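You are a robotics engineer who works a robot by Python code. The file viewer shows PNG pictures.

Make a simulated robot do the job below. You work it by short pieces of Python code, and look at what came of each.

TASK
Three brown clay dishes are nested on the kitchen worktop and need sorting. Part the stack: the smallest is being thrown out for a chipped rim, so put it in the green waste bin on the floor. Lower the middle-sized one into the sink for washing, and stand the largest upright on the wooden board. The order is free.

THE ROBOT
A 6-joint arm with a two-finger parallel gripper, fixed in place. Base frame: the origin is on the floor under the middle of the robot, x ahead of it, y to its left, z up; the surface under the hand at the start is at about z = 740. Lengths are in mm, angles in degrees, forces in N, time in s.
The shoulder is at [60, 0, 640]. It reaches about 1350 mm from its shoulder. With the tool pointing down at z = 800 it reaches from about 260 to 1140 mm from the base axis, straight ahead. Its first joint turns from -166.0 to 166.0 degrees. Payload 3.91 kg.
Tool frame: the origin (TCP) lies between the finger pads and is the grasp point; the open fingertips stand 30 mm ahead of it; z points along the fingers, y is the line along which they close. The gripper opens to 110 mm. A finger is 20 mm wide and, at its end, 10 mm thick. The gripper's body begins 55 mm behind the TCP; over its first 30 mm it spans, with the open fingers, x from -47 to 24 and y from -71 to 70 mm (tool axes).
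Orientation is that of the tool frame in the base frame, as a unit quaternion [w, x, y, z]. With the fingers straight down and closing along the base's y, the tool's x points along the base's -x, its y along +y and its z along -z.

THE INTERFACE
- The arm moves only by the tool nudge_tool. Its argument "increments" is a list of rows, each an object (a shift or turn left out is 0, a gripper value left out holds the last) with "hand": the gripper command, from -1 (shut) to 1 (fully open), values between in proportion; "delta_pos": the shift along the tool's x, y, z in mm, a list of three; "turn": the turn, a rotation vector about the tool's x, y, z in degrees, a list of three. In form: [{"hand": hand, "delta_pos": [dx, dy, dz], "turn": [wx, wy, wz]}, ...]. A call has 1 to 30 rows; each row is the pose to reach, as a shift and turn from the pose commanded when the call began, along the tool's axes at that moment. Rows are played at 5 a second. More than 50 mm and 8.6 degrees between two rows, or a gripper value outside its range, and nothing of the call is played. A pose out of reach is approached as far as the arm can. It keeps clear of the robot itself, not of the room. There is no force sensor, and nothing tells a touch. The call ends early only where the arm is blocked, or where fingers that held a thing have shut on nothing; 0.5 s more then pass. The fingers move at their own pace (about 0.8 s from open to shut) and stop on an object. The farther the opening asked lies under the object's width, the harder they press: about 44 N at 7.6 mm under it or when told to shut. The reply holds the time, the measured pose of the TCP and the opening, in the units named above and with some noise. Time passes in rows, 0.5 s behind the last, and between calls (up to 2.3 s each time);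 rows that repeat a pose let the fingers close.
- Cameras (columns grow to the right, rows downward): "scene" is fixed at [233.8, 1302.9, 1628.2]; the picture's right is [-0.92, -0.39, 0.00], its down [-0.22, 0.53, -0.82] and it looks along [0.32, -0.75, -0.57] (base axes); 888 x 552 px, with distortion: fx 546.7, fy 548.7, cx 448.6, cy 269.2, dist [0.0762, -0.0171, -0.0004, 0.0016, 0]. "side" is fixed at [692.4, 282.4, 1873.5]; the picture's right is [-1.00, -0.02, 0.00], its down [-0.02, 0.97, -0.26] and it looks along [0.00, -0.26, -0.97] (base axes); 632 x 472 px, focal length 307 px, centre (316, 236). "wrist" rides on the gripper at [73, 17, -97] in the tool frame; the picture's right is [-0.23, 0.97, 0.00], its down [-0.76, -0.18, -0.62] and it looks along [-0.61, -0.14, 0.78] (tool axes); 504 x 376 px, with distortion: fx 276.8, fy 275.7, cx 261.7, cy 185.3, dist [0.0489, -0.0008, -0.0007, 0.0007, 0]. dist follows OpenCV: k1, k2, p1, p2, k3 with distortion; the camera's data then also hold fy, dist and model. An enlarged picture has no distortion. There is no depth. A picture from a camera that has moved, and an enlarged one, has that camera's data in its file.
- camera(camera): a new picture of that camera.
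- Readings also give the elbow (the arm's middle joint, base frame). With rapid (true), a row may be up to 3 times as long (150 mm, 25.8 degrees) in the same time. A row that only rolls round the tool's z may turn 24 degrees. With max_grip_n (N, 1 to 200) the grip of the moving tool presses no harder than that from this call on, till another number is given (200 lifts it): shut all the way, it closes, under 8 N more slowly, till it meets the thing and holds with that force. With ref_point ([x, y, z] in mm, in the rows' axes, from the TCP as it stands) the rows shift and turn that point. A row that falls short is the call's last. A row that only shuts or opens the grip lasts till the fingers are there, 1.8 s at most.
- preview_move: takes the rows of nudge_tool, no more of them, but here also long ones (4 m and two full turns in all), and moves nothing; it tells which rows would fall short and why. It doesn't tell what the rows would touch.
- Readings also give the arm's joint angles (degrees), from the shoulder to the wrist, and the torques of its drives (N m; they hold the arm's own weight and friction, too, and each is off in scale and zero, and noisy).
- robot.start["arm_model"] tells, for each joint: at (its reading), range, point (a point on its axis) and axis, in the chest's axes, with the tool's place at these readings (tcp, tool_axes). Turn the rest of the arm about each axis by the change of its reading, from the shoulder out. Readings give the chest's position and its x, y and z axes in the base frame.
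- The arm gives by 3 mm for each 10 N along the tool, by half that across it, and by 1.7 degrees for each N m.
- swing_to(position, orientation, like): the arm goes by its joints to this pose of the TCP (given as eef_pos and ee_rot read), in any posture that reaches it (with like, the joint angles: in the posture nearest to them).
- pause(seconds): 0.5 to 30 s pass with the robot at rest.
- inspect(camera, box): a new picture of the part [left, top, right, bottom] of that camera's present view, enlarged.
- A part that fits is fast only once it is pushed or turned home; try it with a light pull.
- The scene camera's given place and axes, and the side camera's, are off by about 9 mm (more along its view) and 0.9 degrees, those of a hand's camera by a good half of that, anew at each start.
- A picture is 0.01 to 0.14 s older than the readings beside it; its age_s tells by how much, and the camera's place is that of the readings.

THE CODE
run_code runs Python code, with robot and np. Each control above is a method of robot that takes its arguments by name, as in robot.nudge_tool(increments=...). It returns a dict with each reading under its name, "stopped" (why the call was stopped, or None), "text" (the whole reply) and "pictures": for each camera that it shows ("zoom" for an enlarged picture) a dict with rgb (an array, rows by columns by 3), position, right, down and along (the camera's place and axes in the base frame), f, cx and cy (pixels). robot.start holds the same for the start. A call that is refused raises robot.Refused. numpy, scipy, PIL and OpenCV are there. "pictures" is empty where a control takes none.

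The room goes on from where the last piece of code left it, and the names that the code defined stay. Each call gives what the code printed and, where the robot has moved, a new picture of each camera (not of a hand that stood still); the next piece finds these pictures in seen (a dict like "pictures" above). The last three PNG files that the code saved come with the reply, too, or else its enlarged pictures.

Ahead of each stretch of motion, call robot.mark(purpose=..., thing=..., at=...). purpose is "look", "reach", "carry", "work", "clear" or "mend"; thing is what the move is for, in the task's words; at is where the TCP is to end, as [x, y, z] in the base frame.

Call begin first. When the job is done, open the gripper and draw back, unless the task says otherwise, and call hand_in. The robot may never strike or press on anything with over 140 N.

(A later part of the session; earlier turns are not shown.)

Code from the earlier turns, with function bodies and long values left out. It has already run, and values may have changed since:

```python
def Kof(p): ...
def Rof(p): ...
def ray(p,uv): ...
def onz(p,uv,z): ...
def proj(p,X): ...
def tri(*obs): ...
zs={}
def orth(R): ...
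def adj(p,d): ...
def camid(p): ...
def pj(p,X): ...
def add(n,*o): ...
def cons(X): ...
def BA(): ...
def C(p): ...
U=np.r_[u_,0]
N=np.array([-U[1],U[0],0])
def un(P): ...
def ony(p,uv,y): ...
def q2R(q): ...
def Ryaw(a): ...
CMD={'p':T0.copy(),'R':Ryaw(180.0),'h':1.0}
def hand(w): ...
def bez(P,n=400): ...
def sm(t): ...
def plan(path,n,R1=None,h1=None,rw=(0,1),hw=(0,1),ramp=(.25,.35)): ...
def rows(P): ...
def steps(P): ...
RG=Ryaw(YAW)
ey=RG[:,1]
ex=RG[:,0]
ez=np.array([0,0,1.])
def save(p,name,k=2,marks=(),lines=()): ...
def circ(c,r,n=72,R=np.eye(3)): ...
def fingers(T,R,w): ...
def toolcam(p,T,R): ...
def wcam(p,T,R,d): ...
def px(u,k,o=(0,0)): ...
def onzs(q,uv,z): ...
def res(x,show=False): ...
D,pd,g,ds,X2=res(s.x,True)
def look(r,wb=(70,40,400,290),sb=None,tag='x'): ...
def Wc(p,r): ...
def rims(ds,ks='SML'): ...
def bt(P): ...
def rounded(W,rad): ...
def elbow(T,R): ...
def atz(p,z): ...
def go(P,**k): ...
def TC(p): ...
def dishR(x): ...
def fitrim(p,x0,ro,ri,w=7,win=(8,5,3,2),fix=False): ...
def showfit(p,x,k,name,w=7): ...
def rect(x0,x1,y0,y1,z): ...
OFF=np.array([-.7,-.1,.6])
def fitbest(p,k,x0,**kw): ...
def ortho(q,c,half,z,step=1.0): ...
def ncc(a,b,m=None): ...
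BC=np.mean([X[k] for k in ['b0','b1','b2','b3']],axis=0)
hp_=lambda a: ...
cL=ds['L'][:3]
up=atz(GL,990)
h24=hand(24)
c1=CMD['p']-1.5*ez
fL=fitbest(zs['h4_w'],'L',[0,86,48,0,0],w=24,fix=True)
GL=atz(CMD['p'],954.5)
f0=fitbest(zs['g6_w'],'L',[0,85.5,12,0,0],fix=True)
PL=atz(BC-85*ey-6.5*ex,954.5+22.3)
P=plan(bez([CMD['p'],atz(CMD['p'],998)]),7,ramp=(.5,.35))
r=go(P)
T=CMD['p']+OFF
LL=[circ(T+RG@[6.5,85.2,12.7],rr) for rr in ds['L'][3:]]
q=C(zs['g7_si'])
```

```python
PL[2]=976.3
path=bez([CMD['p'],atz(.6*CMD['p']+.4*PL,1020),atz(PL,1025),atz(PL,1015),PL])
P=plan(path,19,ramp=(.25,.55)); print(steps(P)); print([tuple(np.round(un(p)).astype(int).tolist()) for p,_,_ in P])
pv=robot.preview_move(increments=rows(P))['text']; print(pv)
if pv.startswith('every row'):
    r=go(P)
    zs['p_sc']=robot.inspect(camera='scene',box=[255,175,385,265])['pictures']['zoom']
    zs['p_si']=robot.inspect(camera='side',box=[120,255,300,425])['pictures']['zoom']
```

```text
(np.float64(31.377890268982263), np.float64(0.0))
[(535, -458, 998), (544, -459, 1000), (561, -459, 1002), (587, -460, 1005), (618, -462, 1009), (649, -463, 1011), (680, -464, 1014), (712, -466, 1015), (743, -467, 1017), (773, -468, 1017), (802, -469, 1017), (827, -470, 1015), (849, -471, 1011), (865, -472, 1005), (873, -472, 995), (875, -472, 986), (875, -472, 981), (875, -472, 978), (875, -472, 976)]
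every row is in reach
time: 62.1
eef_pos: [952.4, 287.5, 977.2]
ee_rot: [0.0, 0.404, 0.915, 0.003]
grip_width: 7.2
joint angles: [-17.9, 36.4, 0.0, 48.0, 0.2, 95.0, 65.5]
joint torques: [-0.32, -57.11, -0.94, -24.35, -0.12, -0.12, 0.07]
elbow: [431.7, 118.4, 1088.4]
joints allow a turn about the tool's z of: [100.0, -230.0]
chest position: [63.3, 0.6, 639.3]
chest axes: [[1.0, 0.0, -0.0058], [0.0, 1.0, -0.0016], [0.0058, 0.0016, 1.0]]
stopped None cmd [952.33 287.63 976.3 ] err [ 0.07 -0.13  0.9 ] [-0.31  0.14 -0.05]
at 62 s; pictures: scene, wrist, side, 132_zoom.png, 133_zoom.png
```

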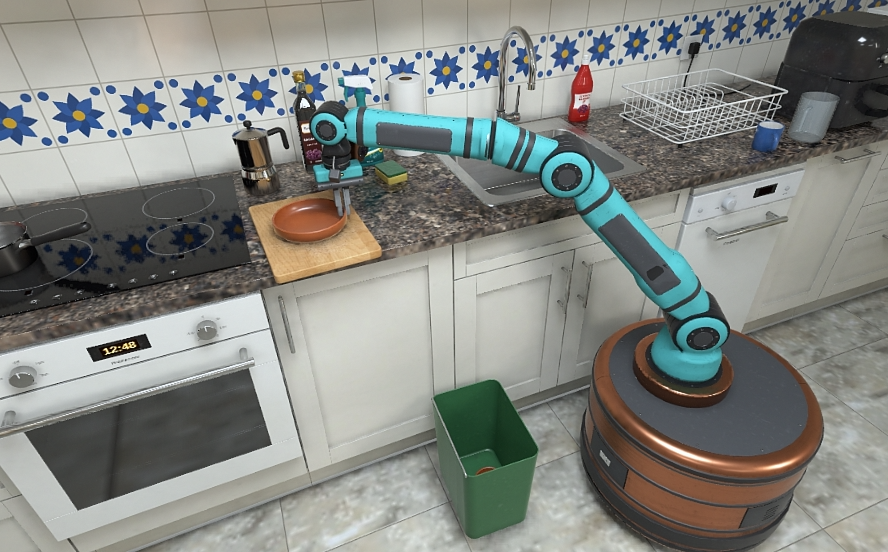

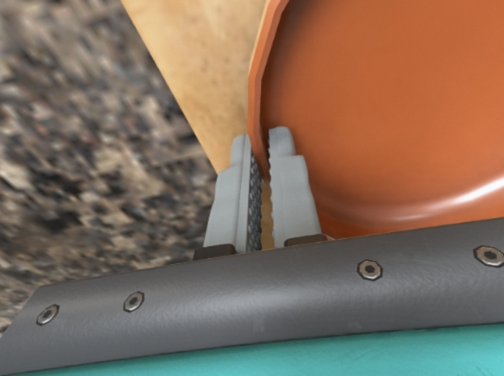

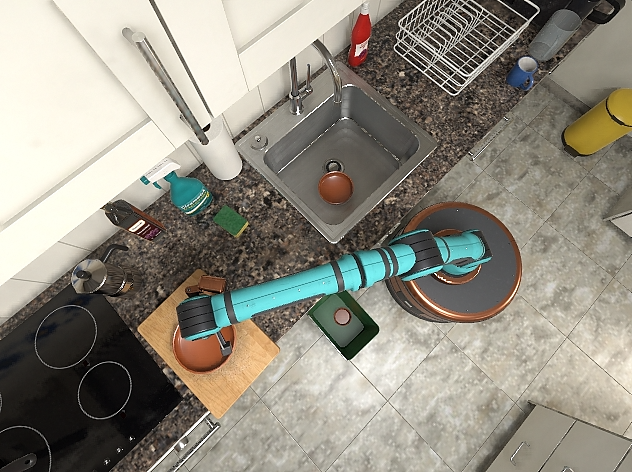

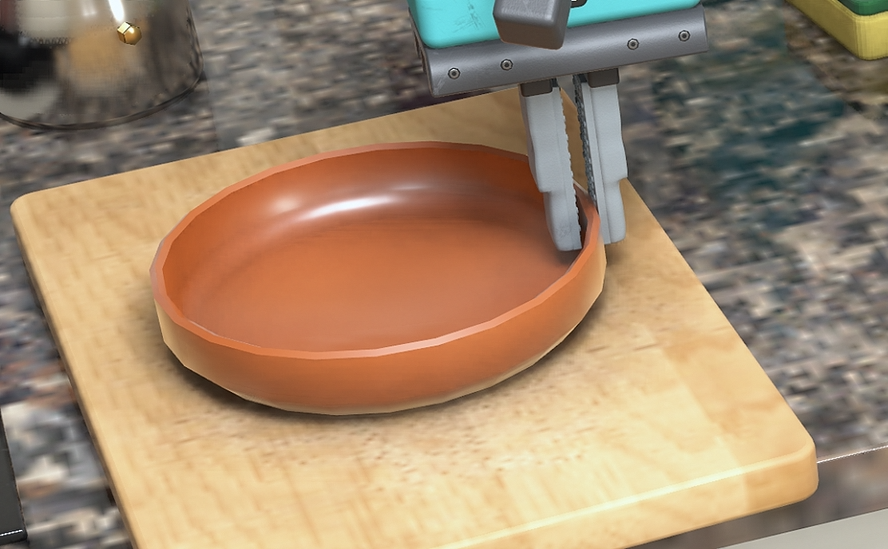

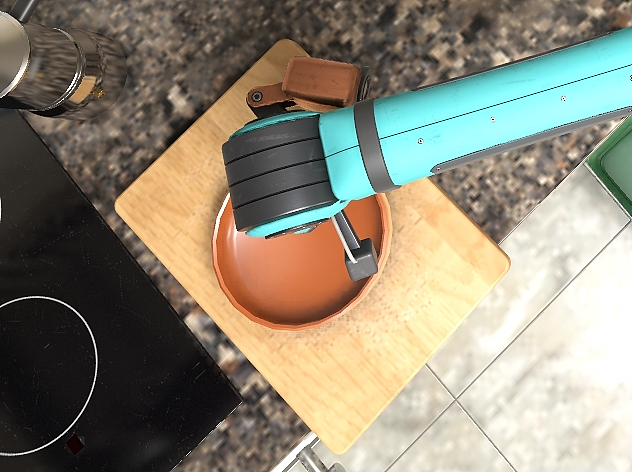

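```python
END=atz(730*U-430*N,1110)
robot.mark(purpose='clear',thing='largest clay dish on the wooden board',at=[float(a) for a in END])
c1=CMD['p'].copy(); h26=hand(26)
Q=plan(bez([c1,atz(c1,1050),atz(c1,1090),END]),11,ramp=(.45,.35))
P=[(c1,RG,h26)]+[(p,R,h26 if p[2]<1055 else 1.0) for p,R,_ in Q]; print(steps(P)); print([(tuple(np.round(un(p)).astype(int).tolist()),round(h,1)) for p,_,h in P])
pv=robot.preview_move(increments=rows(P))['text']; print(pv)
if pv.startswith('every row'):
    r=go(P)
    zs['e_sc']=robot.inspect(camera='scene',box=[235,170,405,295])['pictures']['zoom']
    zs['e_si']=robot.inspect(camera='side',box=[120,110,440,425])['pictures']['zoom']
    zs['e_bin']=robot.inspect(camera='scene',box=[400,365,580,550])['pictures']['zoom']
```

```text
(np.float64(34.574049326493665), np.float64(0.0))
[((875, -472, 976), -0.5), ((875, -472, 979), -0.5), ((875, -472, 988), -0.5), ((875, -472, 1006), -0.5), ((872, -471, 1033), -0.5), ((857, -467, 1063), 1.0), ((831, -459, 1084), 1.0), ((800, -450, 1096), 1.0), ((769, -441, 1104), 1.0), ((745, -434, 1108), 1.0), ((733, -431, 1110), 1.0), ((730, -430, 1110), 1.0)]
every row is in reach
time: 65.1
eef_pos: [819.4, 214.2, 1108.6]
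ee_rot: [0.001, 0.405, 0.914, 0.002]
grip_width: 109.7
joint angles: [-15.8, 20.5, 0.0, 59.6, 0.0, 99.4, 63.4]
joint torques: [-0.68, -41.89, -0.91, -21.99, -0.33, 0.07, -0.02]
elbow: [303.1, 65.8, 1177.3]
joints allow a turn about the tool's z of: [100.0, -230.0]
chest position: [63.5, 0.9, 639.2]
chest axes: [[1.0, 0.0, -0.0044], [0.0, 1.0, -0.001], [0.0044, 0.001, 1.0]]
stopped None cmd [ 819.65  214.43 1110.  ] err [-0.25 -0.23 -1.4 ] [-0.26 -0.01  0.1 ]
at 65 s; pictures: scene, wrist, side, 137_zoom.png, 138_zoom.png, 139_zoom.png
```

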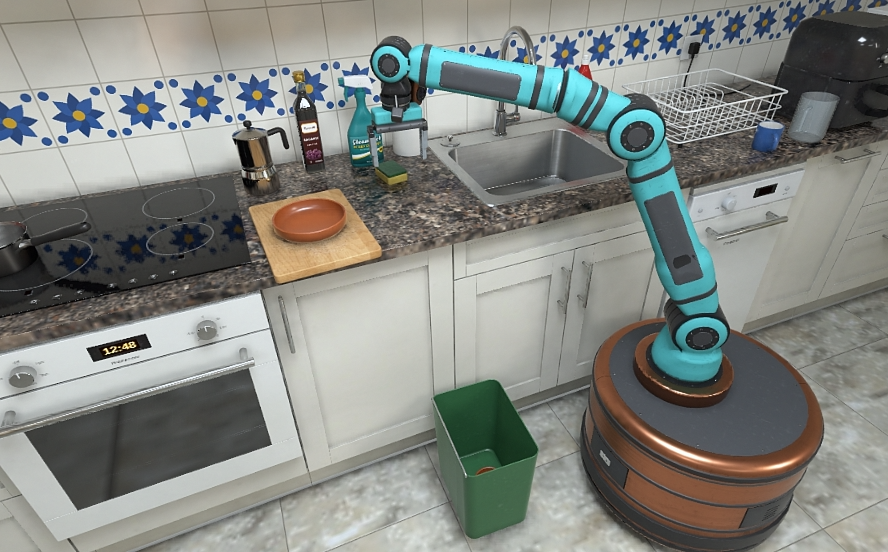

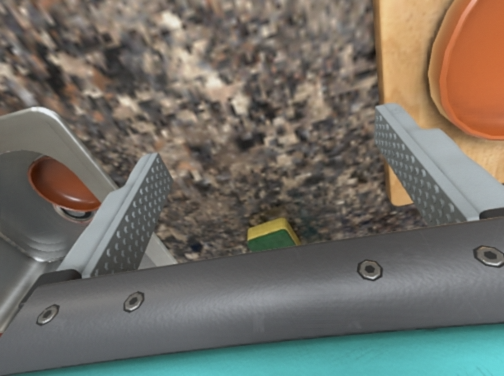

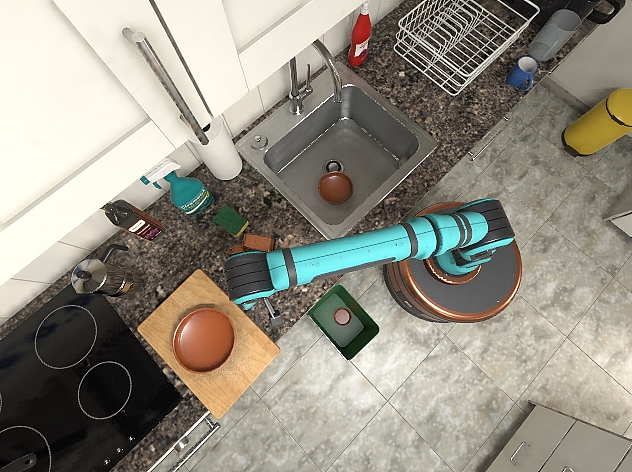

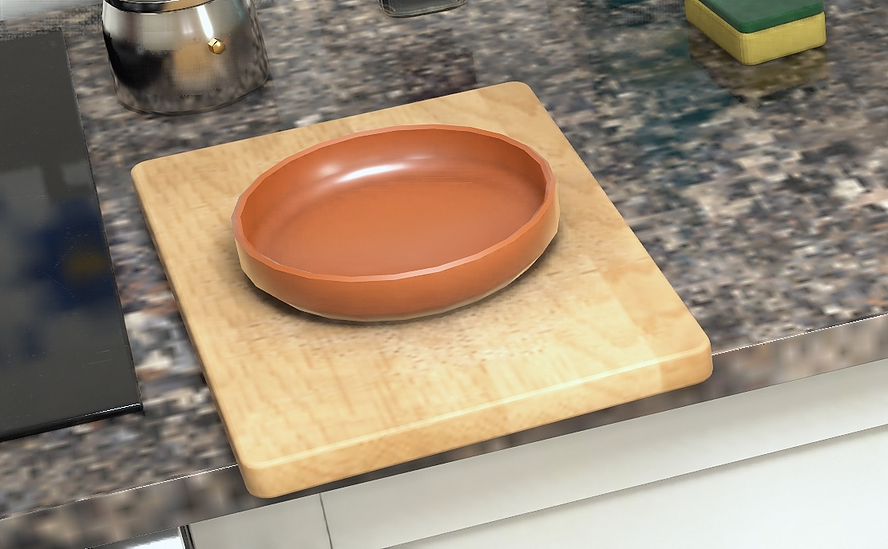

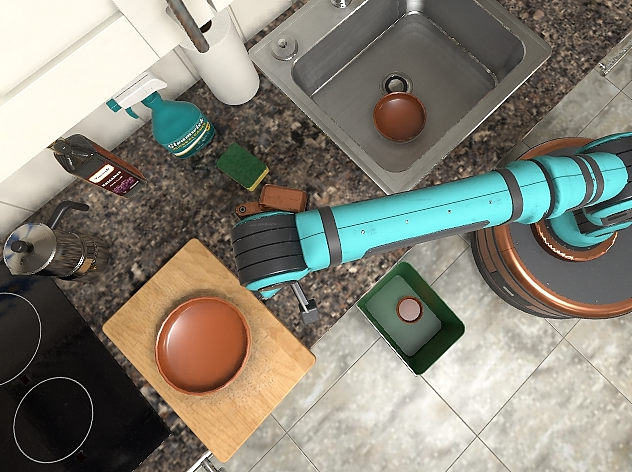

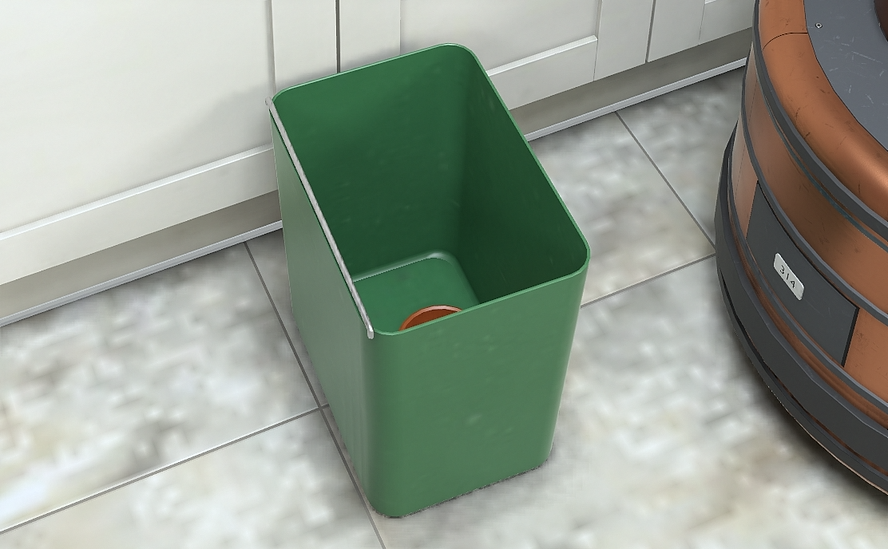

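Request:
hand_in()

```text
Handed in.
```

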